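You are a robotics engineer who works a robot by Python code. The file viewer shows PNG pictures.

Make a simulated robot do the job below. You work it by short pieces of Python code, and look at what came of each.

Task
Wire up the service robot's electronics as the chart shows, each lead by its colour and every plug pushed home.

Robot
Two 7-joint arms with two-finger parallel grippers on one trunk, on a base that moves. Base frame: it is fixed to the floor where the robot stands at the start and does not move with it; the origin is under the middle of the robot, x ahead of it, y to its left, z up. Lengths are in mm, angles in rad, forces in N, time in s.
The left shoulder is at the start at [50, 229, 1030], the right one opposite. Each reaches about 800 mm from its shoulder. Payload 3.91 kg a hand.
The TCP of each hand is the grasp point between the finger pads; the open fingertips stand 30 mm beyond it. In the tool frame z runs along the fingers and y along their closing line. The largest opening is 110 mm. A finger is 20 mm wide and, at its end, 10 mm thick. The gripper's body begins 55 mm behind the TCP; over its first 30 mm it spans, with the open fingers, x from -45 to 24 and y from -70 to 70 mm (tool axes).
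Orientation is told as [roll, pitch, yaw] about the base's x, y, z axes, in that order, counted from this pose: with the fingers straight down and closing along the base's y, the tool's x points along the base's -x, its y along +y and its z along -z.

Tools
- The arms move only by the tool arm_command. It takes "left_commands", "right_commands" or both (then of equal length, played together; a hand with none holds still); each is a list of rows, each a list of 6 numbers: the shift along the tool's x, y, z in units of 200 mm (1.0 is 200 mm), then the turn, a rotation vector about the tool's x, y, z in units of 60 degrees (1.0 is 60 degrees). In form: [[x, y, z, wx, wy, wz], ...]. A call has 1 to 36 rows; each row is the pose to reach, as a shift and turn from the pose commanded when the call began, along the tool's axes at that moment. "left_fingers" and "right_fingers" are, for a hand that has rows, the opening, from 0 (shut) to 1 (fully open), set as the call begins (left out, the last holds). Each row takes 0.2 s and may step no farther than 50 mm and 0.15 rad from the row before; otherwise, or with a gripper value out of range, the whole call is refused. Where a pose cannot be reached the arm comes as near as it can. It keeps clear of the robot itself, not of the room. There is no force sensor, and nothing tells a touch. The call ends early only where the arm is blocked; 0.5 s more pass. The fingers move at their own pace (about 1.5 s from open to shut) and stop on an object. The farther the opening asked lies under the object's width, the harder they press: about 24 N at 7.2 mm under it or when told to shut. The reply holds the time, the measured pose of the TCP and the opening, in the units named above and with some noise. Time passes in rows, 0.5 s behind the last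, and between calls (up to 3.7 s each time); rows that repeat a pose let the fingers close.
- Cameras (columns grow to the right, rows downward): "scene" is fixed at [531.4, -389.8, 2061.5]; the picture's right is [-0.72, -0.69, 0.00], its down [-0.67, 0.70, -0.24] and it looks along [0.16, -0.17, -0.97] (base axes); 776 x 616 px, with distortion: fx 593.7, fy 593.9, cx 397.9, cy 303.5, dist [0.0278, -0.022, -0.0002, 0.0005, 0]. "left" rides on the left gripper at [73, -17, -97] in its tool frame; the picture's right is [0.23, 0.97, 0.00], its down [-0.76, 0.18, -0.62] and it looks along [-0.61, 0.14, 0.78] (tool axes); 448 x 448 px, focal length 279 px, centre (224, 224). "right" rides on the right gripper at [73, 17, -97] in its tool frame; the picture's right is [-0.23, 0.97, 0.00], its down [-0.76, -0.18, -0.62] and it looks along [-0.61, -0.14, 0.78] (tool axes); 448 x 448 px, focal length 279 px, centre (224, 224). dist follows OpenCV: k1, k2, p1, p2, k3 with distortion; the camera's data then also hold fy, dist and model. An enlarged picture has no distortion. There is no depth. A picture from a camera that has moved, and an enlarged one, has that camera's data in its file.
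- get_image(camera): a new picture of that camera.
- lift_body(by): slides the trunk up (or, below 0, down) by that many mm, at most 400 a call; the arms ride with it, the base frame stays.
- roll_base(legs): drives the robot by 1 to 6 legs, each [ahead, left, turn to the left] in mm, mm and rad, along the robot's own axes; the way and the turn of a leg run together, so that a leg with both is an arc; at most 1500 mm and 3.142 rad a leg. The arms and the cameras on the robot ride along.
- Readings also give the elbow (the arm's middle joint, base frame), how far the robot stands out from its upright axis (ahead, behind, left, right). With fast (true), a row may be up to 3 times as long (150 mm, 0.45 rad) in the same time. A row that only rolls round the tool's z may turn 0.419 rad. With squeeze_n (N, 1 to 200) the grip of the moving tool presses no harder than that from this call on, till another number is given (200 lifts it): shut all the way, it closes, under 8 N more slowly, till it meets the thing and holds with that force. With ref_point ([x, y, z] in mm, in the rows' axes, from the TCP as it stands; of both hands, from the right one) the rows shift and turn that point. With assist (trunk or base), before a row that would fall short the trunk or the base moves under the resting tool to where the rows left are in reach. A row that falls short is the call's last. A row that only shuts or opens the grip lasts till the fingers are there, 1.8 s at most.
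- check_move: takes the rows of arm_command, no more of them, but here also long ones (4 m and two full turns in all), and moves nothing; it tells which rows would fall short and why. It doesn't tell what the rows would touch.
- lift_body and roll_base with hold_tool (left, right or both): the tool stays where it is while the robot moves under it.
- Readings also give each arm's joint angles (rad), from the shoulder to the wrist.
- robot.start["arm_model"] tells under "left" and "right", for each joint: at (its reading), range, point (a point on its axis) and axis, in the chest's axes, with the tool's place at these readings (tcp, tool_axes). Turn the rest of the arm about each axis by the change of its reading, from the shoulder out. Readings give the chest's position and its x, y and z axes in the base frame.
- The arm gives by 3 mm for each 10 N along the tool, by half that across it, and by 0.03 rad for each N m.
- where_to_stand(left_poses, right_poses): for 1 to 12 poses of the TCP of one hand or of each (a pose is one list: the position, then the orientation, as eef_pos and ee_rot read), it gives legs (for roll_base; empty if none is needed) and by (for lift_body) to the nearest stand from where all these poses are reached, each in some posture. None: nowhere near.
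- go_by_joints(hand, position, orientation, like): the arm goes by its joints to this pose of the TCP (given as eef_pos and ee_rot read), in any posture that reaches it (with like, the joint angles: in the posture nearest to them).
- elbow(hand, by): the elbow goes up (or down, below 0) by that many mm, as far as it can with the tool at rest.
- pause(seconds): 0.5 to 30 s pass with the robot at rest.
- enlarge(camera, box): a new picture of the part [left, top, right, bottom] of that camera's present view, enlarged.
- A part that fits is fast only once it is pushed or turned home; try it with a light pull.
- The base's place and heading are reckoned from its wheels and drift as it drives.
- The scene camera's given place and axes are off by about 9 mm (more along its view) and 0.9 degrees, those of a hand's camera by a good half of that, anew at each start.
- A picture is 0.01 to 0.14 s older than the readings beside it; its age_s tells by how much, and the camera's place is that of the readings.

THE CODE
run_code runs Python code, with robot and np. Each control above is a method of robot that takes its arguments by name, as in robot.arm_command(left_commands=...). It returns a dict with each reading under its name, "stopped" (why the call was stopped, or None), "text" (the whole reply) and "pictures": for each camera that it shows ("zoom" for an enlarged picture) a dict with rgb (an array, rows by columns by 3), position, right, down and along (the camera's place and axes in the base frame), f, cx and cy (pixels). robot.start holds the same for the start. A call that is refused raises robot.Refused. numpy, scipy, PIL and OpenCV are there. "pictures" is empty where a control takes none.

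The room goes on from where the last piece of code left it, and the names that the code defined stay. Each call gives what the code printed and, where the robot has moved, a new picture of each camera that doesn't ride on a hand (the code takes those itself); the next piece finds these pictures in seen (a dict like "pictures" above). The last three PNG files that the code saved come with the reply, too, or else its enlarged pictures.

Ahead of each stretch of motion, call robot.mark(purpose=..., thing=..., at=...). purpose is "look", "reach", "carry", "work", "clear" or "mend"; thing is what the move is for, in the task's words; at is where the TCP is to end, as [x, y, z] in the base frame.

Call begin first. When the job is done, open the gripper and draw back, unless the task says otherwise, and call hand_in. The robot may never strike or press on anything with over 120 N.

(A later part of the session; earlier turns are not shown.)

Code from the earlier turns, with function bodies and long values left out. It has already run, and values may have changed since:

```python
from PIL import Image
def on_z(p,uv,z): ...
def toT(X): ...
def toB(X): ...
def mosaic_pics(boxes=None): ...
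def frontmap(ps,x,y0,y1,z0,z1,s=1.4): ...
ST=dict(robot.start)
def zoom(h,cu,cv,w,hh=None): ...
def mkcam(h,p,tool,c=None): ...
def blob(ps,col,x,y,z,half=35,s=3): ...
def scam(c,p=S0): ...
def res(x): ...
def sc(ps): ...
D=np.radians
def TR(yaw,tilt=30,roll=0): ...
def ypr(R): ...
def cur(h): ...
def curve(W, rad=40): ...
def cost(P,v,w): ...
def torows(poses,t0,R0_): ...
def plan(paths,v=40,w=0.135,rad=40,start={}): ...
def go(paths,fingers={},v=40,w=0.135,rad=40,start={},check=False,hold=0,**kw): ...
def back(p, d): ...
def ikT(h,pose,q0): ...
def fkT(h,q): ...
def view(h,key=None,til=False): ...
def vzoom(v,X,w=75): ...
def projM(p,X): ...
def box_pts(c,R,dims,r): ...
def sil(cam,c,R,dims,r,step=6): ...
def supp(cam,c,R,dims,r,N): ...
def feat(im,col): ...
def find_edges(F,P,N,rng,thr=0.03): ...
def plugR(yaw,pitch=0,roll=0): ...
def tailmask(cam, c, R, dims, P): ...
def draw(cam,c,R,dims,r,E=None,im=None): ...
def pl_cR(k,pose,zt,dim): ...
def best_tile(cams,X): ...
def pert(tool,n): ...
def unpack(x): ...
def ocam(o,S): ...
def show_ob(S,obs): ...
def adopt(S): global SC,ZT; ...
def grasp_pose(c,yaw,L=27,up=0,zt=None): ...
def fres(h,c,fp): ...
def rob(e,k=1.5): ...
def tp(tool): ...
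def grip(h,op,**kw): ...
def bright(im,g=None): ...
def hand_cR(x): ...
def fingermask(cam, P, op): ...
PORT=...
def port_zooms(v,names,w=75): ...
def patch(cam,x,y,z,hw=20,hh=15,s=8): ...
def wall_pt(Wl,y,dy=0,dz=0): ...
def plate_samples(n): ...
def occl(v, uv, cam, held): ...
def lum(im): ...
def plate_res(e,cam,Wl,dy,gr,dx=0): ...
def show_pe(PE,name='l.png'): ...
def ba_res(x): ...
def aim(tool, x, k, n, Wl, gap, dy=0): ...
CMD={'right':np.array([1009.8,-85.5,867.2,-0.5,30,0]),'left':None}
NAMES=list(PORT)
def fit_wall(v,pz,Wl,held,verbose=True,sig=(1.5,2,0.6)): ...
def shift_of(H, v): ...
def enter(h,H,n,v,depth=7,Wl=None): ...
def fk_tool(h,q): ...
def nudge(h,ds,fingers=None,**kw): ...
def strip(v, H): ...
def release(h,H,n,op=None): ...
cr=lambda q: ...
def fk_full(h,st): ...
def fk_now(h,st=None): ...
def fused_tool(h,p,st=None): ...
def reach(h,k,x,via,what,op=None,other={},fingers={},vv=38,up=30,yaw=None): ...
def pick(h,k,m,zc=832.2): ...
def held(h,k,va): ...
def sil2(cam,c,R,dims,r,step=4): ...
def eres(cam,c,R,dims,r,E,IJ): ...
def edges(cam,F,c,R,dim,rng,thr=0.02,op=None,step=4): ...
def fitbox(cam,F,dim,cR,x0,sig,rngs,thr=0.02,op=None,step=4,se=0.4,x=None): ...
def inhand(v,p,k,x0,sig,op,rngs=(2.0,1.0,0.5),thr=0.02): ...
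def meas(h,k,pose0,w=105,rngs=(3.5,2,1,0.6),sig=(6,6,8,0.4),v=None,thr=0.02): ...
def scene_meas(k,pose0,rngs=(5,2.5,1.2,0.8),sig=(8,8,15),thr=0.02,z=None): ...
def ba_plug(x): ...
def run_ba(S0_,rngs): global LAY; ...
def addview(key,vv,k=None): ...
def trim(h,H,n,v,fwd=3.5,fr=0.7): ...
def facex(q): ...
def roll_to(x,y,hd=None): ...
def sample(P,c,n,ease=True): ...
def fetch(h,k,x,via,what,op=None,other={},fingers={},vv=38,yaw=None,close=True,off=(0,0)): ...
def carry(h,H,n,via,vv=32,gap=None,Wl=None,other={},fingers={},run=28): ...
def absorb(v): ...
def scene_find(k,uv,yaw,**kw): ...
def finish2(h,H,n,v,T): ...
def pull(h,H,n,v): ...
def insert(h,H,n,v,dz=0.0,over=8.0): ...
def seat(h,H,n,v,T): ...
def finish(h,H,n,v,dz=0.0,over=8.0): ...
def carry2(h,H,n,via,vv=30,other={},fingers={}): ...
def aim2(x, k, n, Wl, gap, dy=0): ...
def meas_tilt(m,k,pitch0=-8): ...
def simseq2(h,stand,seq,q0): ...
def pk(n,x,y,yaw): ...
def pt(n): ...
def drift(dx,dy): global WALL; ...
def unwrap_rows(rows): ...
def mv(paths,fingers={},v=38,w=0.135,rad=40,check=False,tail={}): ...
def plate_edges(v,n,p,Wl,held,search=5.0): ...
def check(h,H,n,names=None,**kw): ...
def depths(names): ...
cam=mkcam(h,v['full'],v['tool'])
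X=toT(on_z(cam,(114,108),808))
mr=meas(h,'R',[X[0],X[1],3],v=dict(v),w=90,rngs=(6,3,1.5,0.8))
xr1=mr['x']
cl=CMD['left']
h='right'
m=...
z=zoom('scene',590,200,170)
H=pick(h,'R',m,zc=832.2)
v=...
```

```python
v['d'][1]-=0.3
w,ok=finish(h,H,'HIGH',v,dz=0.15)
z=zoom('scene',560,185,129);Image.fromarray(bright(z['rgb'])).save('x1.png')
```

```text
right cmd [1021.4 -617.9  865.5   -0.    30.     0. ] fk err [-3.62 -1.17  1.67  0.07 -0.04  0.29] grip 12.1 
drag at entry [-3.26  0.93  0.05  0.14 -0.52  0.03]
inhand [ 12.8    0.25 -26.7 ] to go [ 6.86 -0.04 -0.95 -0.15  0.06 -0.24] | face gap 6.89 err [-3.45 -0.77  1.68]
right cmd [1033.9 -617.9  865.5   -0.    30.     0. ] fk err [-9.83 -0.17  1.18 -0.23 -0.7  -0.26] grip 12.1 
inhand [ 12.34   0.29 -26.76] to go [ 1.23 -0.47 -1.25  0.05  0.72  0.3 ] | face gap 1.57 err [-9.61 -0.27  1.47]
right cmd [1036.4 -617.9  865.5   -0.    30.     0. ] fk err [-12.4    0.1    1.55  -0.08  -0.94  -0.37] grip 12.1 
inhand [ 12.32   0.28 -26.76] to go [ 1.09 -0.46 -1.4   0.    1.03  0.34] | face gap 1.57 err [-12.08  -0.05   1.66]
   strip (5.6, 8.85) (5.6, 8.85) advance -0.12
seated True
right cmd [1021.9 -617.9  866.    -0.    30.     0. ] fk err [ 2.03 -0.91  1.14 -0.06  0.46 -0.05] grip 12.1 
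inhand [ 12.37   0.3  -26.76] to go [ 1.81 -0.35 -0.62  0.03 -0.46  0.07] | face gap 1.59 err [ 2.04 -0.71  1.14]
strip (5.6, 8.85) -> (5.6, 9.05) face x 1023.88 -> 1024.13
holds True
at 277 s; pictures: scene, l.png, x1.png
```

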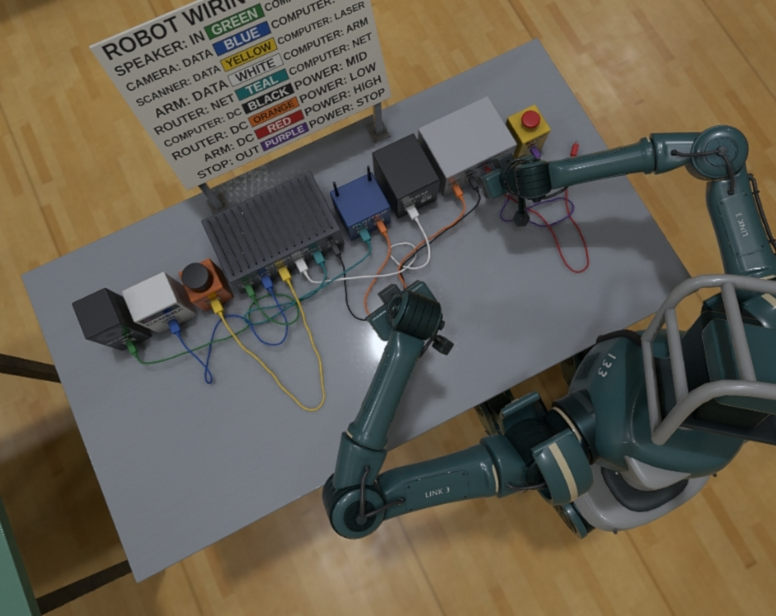

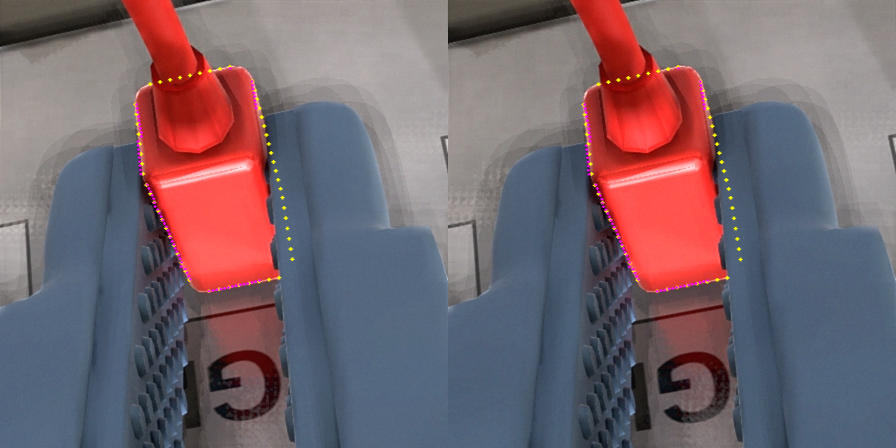

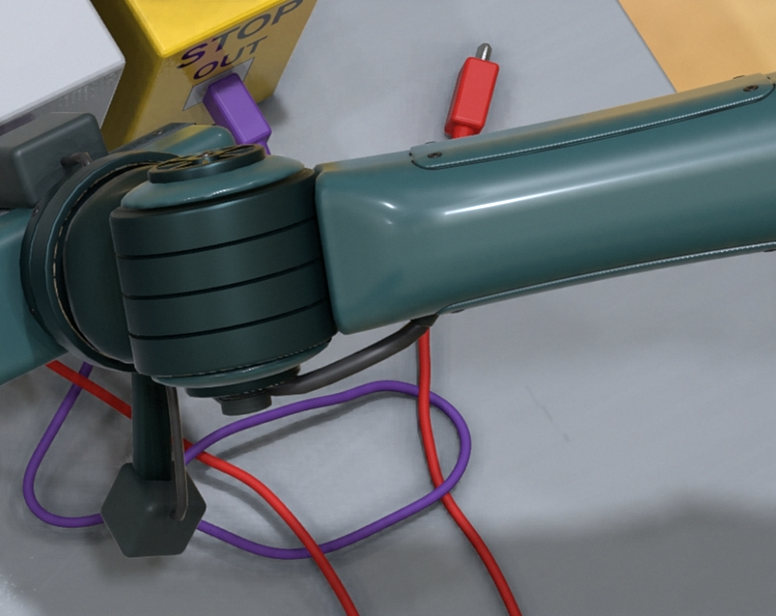

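```python
xr2,i2=scene_find('R',(574.3,150.5),-42);Image.fromarray(bright(i2)).save('x1.png')
release(h,H,'HIGH',24.6);c=CMD[h];CMD[h][:3]+=[0,-0.7,0.6]
m=reach(h,'R',xr2,[c+[-30,0,62,0,0,0],[985,-790,915,-32,30,0]],'red lead, second plug',op=24.6,up=26,vv=38)
```

```text
R scene [1013.073 -830.57   -45.754]
right grip 25.0 at [1022.285 -616.848  866.1     -0.045   30.31     0.099] t 277.5
right rows 10 cmd [1003.6 -820.8  858.   -45.8   30.     0. ] err [0.37 1.31 2.1  0.01 0.1  0.15] grip 25.0 q [ 1.97  0.55 -2.14  1.68 -1.78  1.36 -1.2 ]
R pose [1016.578 -831.005  -44.959   -0.266] tool err [-0.012  1.058  1.638]
at 280 s; pictures: scene, x1.png, l.png
```

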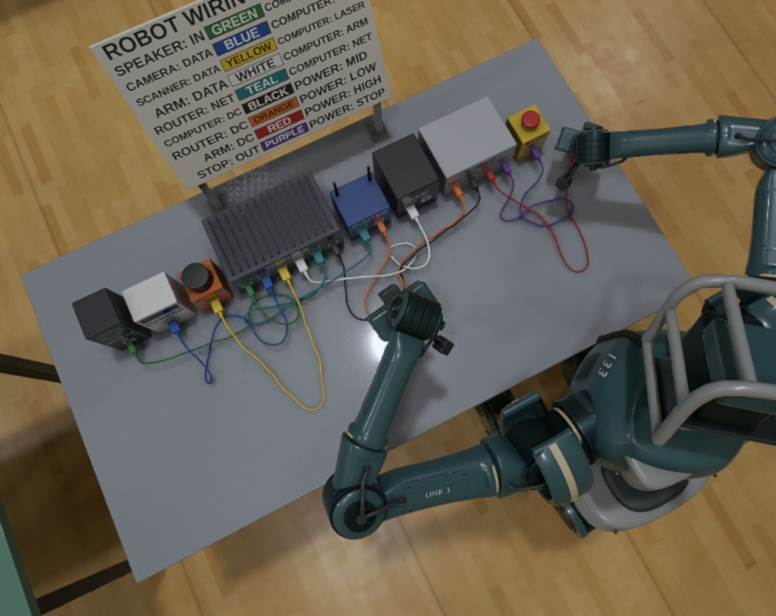

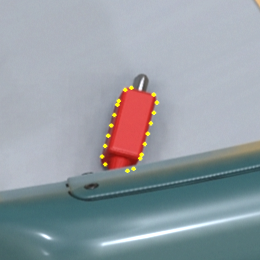

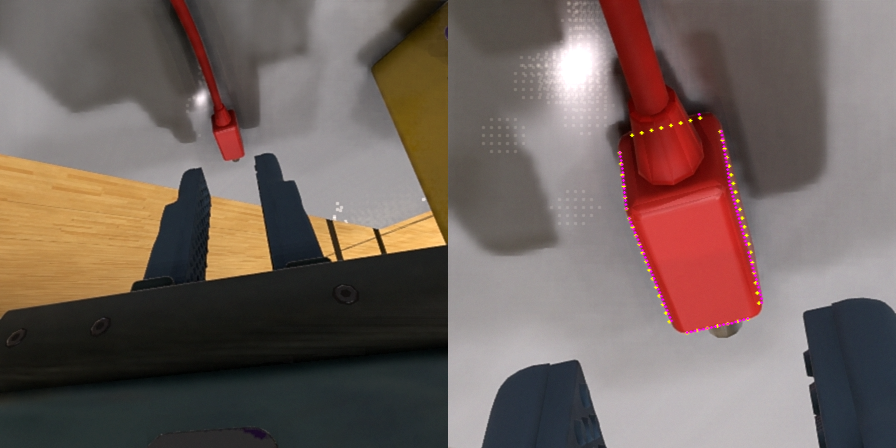

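```python
m['x'][:2]-=0.6*np.array([np.cos(D(-45)),np.sin(D(-45))])
H=pick(h,'R',m,zc=831.4);print(H['ok'])
WALL=np.array([1052.0,2.9,840.0,0.001])
if H['ok']:
    c=CMD[h]
    v=carry2(h,H,'ADC',[c+[-32,0,85,5,0,0],[935,-720,930,-25,30,0],[935,-520,920,-8,30,0]],vv=34)
    c=CMD[h];print(robot.check_move(right_commands=torows([c+[15,0,0,0,0,0],c+[24,0,0,0,0,0],c+[30,0,0,0,0,0]],toB(c[:3]),TR(*c[3:])))['text'])
```

```text
right cmd [1006.5 -822.   831.4  -44.9   30.     0. ] fk err [ 0.98  1.88  2.2  -0.27  0.09  0.23] grip 25.0 
right grip 12.0 at [1006.805 -821.477  832.1    -45.308   30.195    0.297] t 281.7
c0 -26.5 inhand [ 12.909   0.013 -26.509  -0.004  -0.179   0.056]
True
right rows 21 cmd [1008.3 -469.2  866.5   -0.1   30.     0. ] err [ 1.28  1.81  2.21 -0.35  0.29  0.16] grip 12.0 q [ 1.8  -0.23 -1.91  1.06 -1.71  1.21 -1.75]
wall [1053.159    4.55   840.373    0.002] by {4: 0.18, 5: 0.19, 6: -0.25} [('RDC', 28, 0.2), ('ADATA', 41, 0.8), ('LOW', 43, 0.2), ('MID', 43, 0.2)]
free pitch [ 12.7    0.07 -26.51   1.08]
inhand [ 12.9    0.09 -26.48] to go [16.16  0.17 -1.42  0.27 -0.27 -0.13] | face gap 16.03 err [0.93 1.54 1.77]
every row is in reach
at 286 s; pictures: scene, g.png, l.png
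```

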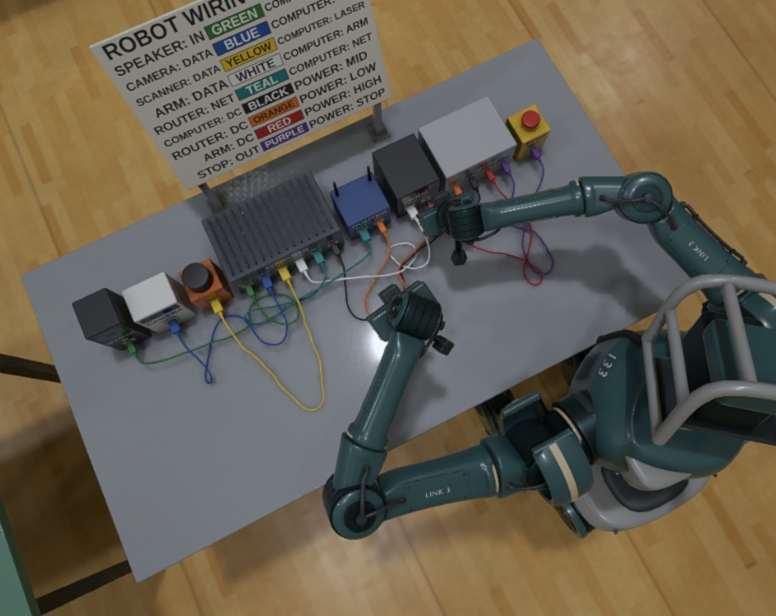

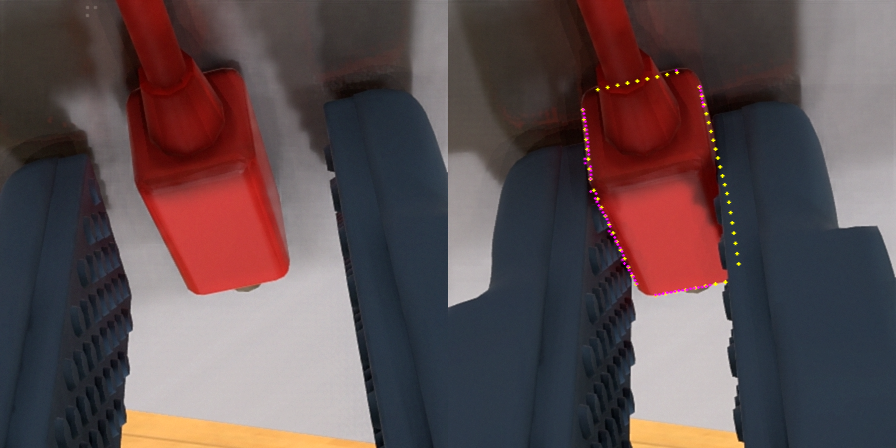

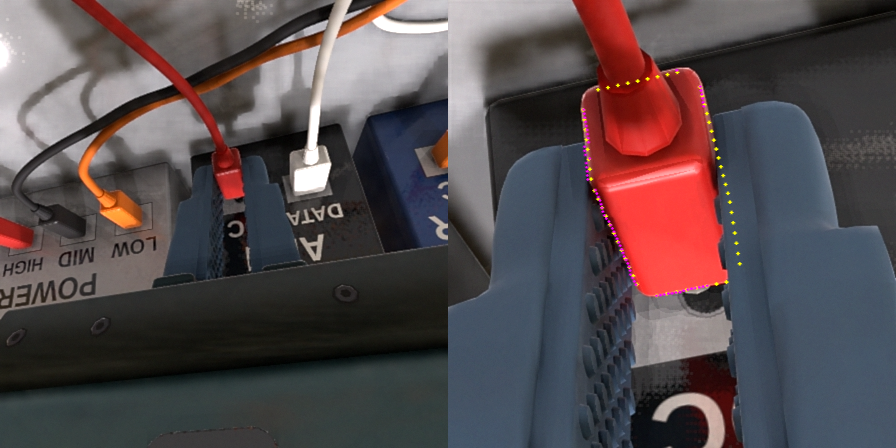

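```python
w,ok=finish(h,H,'ADC',v,dz=0.0)
```

```text
right cmd [1020.  -469.1  865.1    0.1   30.     0. ] fk err [-2.46  0.74  1.08 -0.09  0.14  0.2 ] grip 12.0 
drag at entry [-3.74 -1.07 -1.13  0.26 -0.15  0.04]
inhand [ 13.2    0.08 -26.46] to go [ 5.73 -0.01  0.34 -0.22 -0.22 -0.11] | face gap 5.62 err [-2.13  0.94  1.06]
right cmd [1032.5 -469.1  865.1    0.1   30.     0. ] fk err [-7.94  0.51  0.77 -0.08 -0.37 -0.08] grip 12.0 
inhand [ 12.66   0.09 -26.49] to go [-0.81 -0.1   0.13 -0.19  0.3   0.05] | face gap -0.67 err [-7.64  0.44  0.79]
right cmd [1035.  -469.1  865.1    0.1   30.     0. ] fk err [-8.55  0.88  2.02  0.03 -0.53 -0.13] grip 12.0 
inhand [ 12.68   0.1  -26.5 ] to go [-0.95 -0.12 -0.   -0.23  0.54  0.11] | face gap -0.7 err [-8.8   0.86  1.61]
   strip (5.6, 9.0) (5.6, 8.95) advance 1.23
seated True
right cmd [1023.9 -469.1  865.6    0.1   30.     0. ] fk err [ 2.14  0.58 -0.29 -0.03  0.36  0.28] grip 12.0 
inhand [ 12.72   0.11 -26.5 ] to go [-0.77  0.09  0.51 -0.29 -0.32 -0.27] | face gap -0.92 err [ 2.04  0.61 -0.24]
strip (5.6, 8.95) -> (5.6, 9.05) face x 1025.93 -> 1026.12
holds True
at 289 s; pictures: scene, l.png
```

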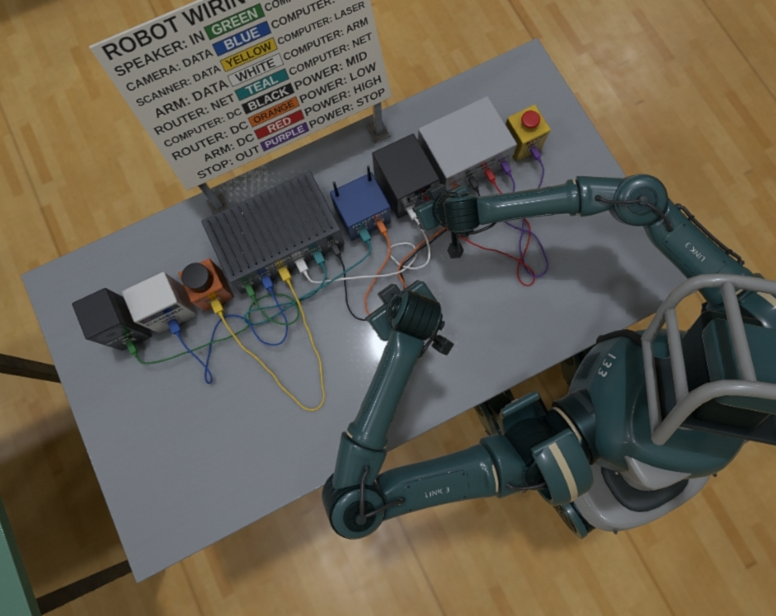

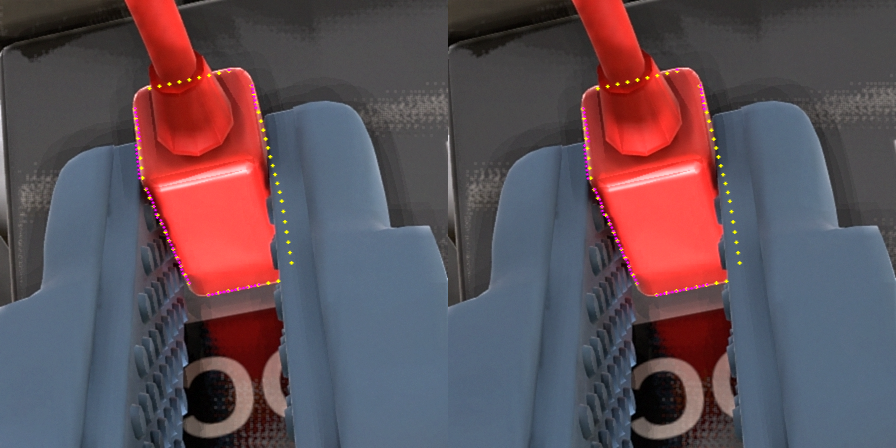

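```python
release(h,H,'ADC',24.6);c=CMD[h]
robot.mark(purpose='clear',thing='the wired electronics',at=list(map(float,toB([800,-830,1020]))))
mv({h:[c+[-28,0,56,0,0,0],c+[-50,-25,80,0,0,0]]},v=38)
mv({h:[[800,-830,1020,0,15,0]],'left':[[770,-330,1020,5,15,0]]},fingers={h:110,'left':110},v=42)
dd=depths(NAMES);ys=np.array([PORT[n] for n in NAMES]);g=np.array([dd[n][0] for n in NAMES]);pf=np.polyfit(ys,g,1)
print({n:round(float(r_),2) for n,r_ in zip(NAMES,g-np.polyval(pf,ys))})
PS=mosaic_pics([[x,y,x+194,y+154] for x,y in[(60,260),(200,200),(320,150),(420,90),(200,300),(340,230),(450,180)]])
A=frontmap(sc(PS),1050,-260,280,760,900,2.6);B=frontmap(sc(PS),1048,-800,-260,760,900,2.6)
Image.fromarray(bright(np.vstack([A,B]))).save('front.png')
print(ST['left_gripper_width'],ST['right_gripper_width'])
```

```text
right grip 24.9 at [1024.737 -468.002  866.6      0.356   30.195   -0.099] t 290.0
right rows 5 cmd [ 973.9 -494.1  945.6    0.1   30.     0. ] err [-1.19 -0.01  1.52  0.14  0.26 -0.05] grip 24.9 q [ 1.99 -0.1  -1.83  1.31 -1.62  1.31 -1.7 ]
right rows 11 cmd [ 800. -830. 1020.    0.   15.    0.] err [-2.34  1.22  0.35  0.09  0.39  0.27] grip 110.1 q [ 2.31  1.09 -1.7   2.25 -1.22  1.66 -1.96]
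left rows 11 cmd [ 770. -330. 1020.    5.   15.    0.] err [ 0.97  1.07 -0.31 -0.26 -0.02 -0.24] grip 109.8 q [ 2.49  1.25 -1.85  2.3  -1.2   1.71 -2.03]
{'SPK': 0.2, 'CAMERA': -0.15, 'SCAN': -0.22, 'AUDIO': -0.06, 'CAM': 0.32, 'LASER': 0.05, 'ARM': -0.24, 'NET': -0.05, 'DC': 0.21, 'RNET': -0.17, 'RDC': -0.01, 'ADATA': 0.09, 'ADC': 0.01, 'LOW': 0.04, 'MID': 0.16, 'HIGH': -0.06, 'STOP': -0.14, 'OUT': 0.03}
109.8 110.1
at 294 s; pictures: scene, x1.png, front.png
```

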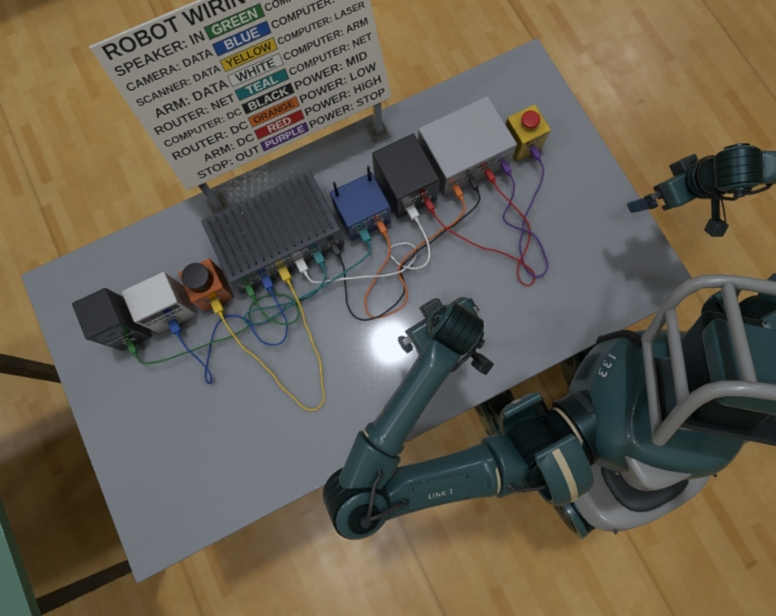

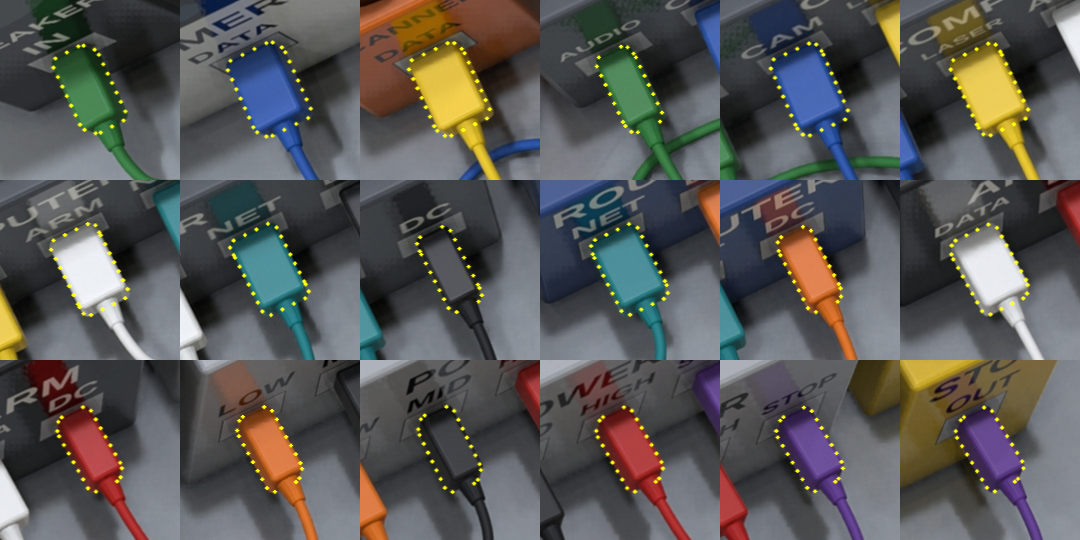

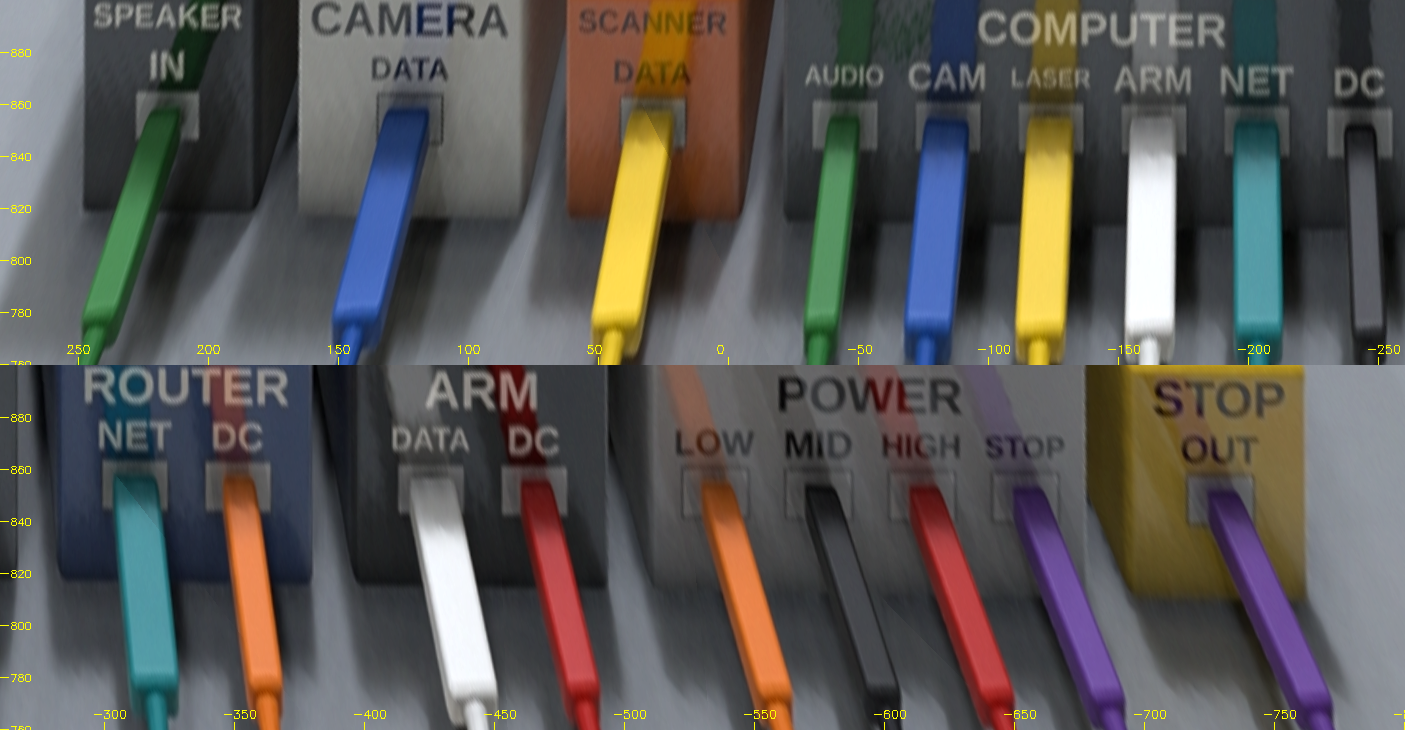

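Request:
hand_in()

```text
Handed in.
```

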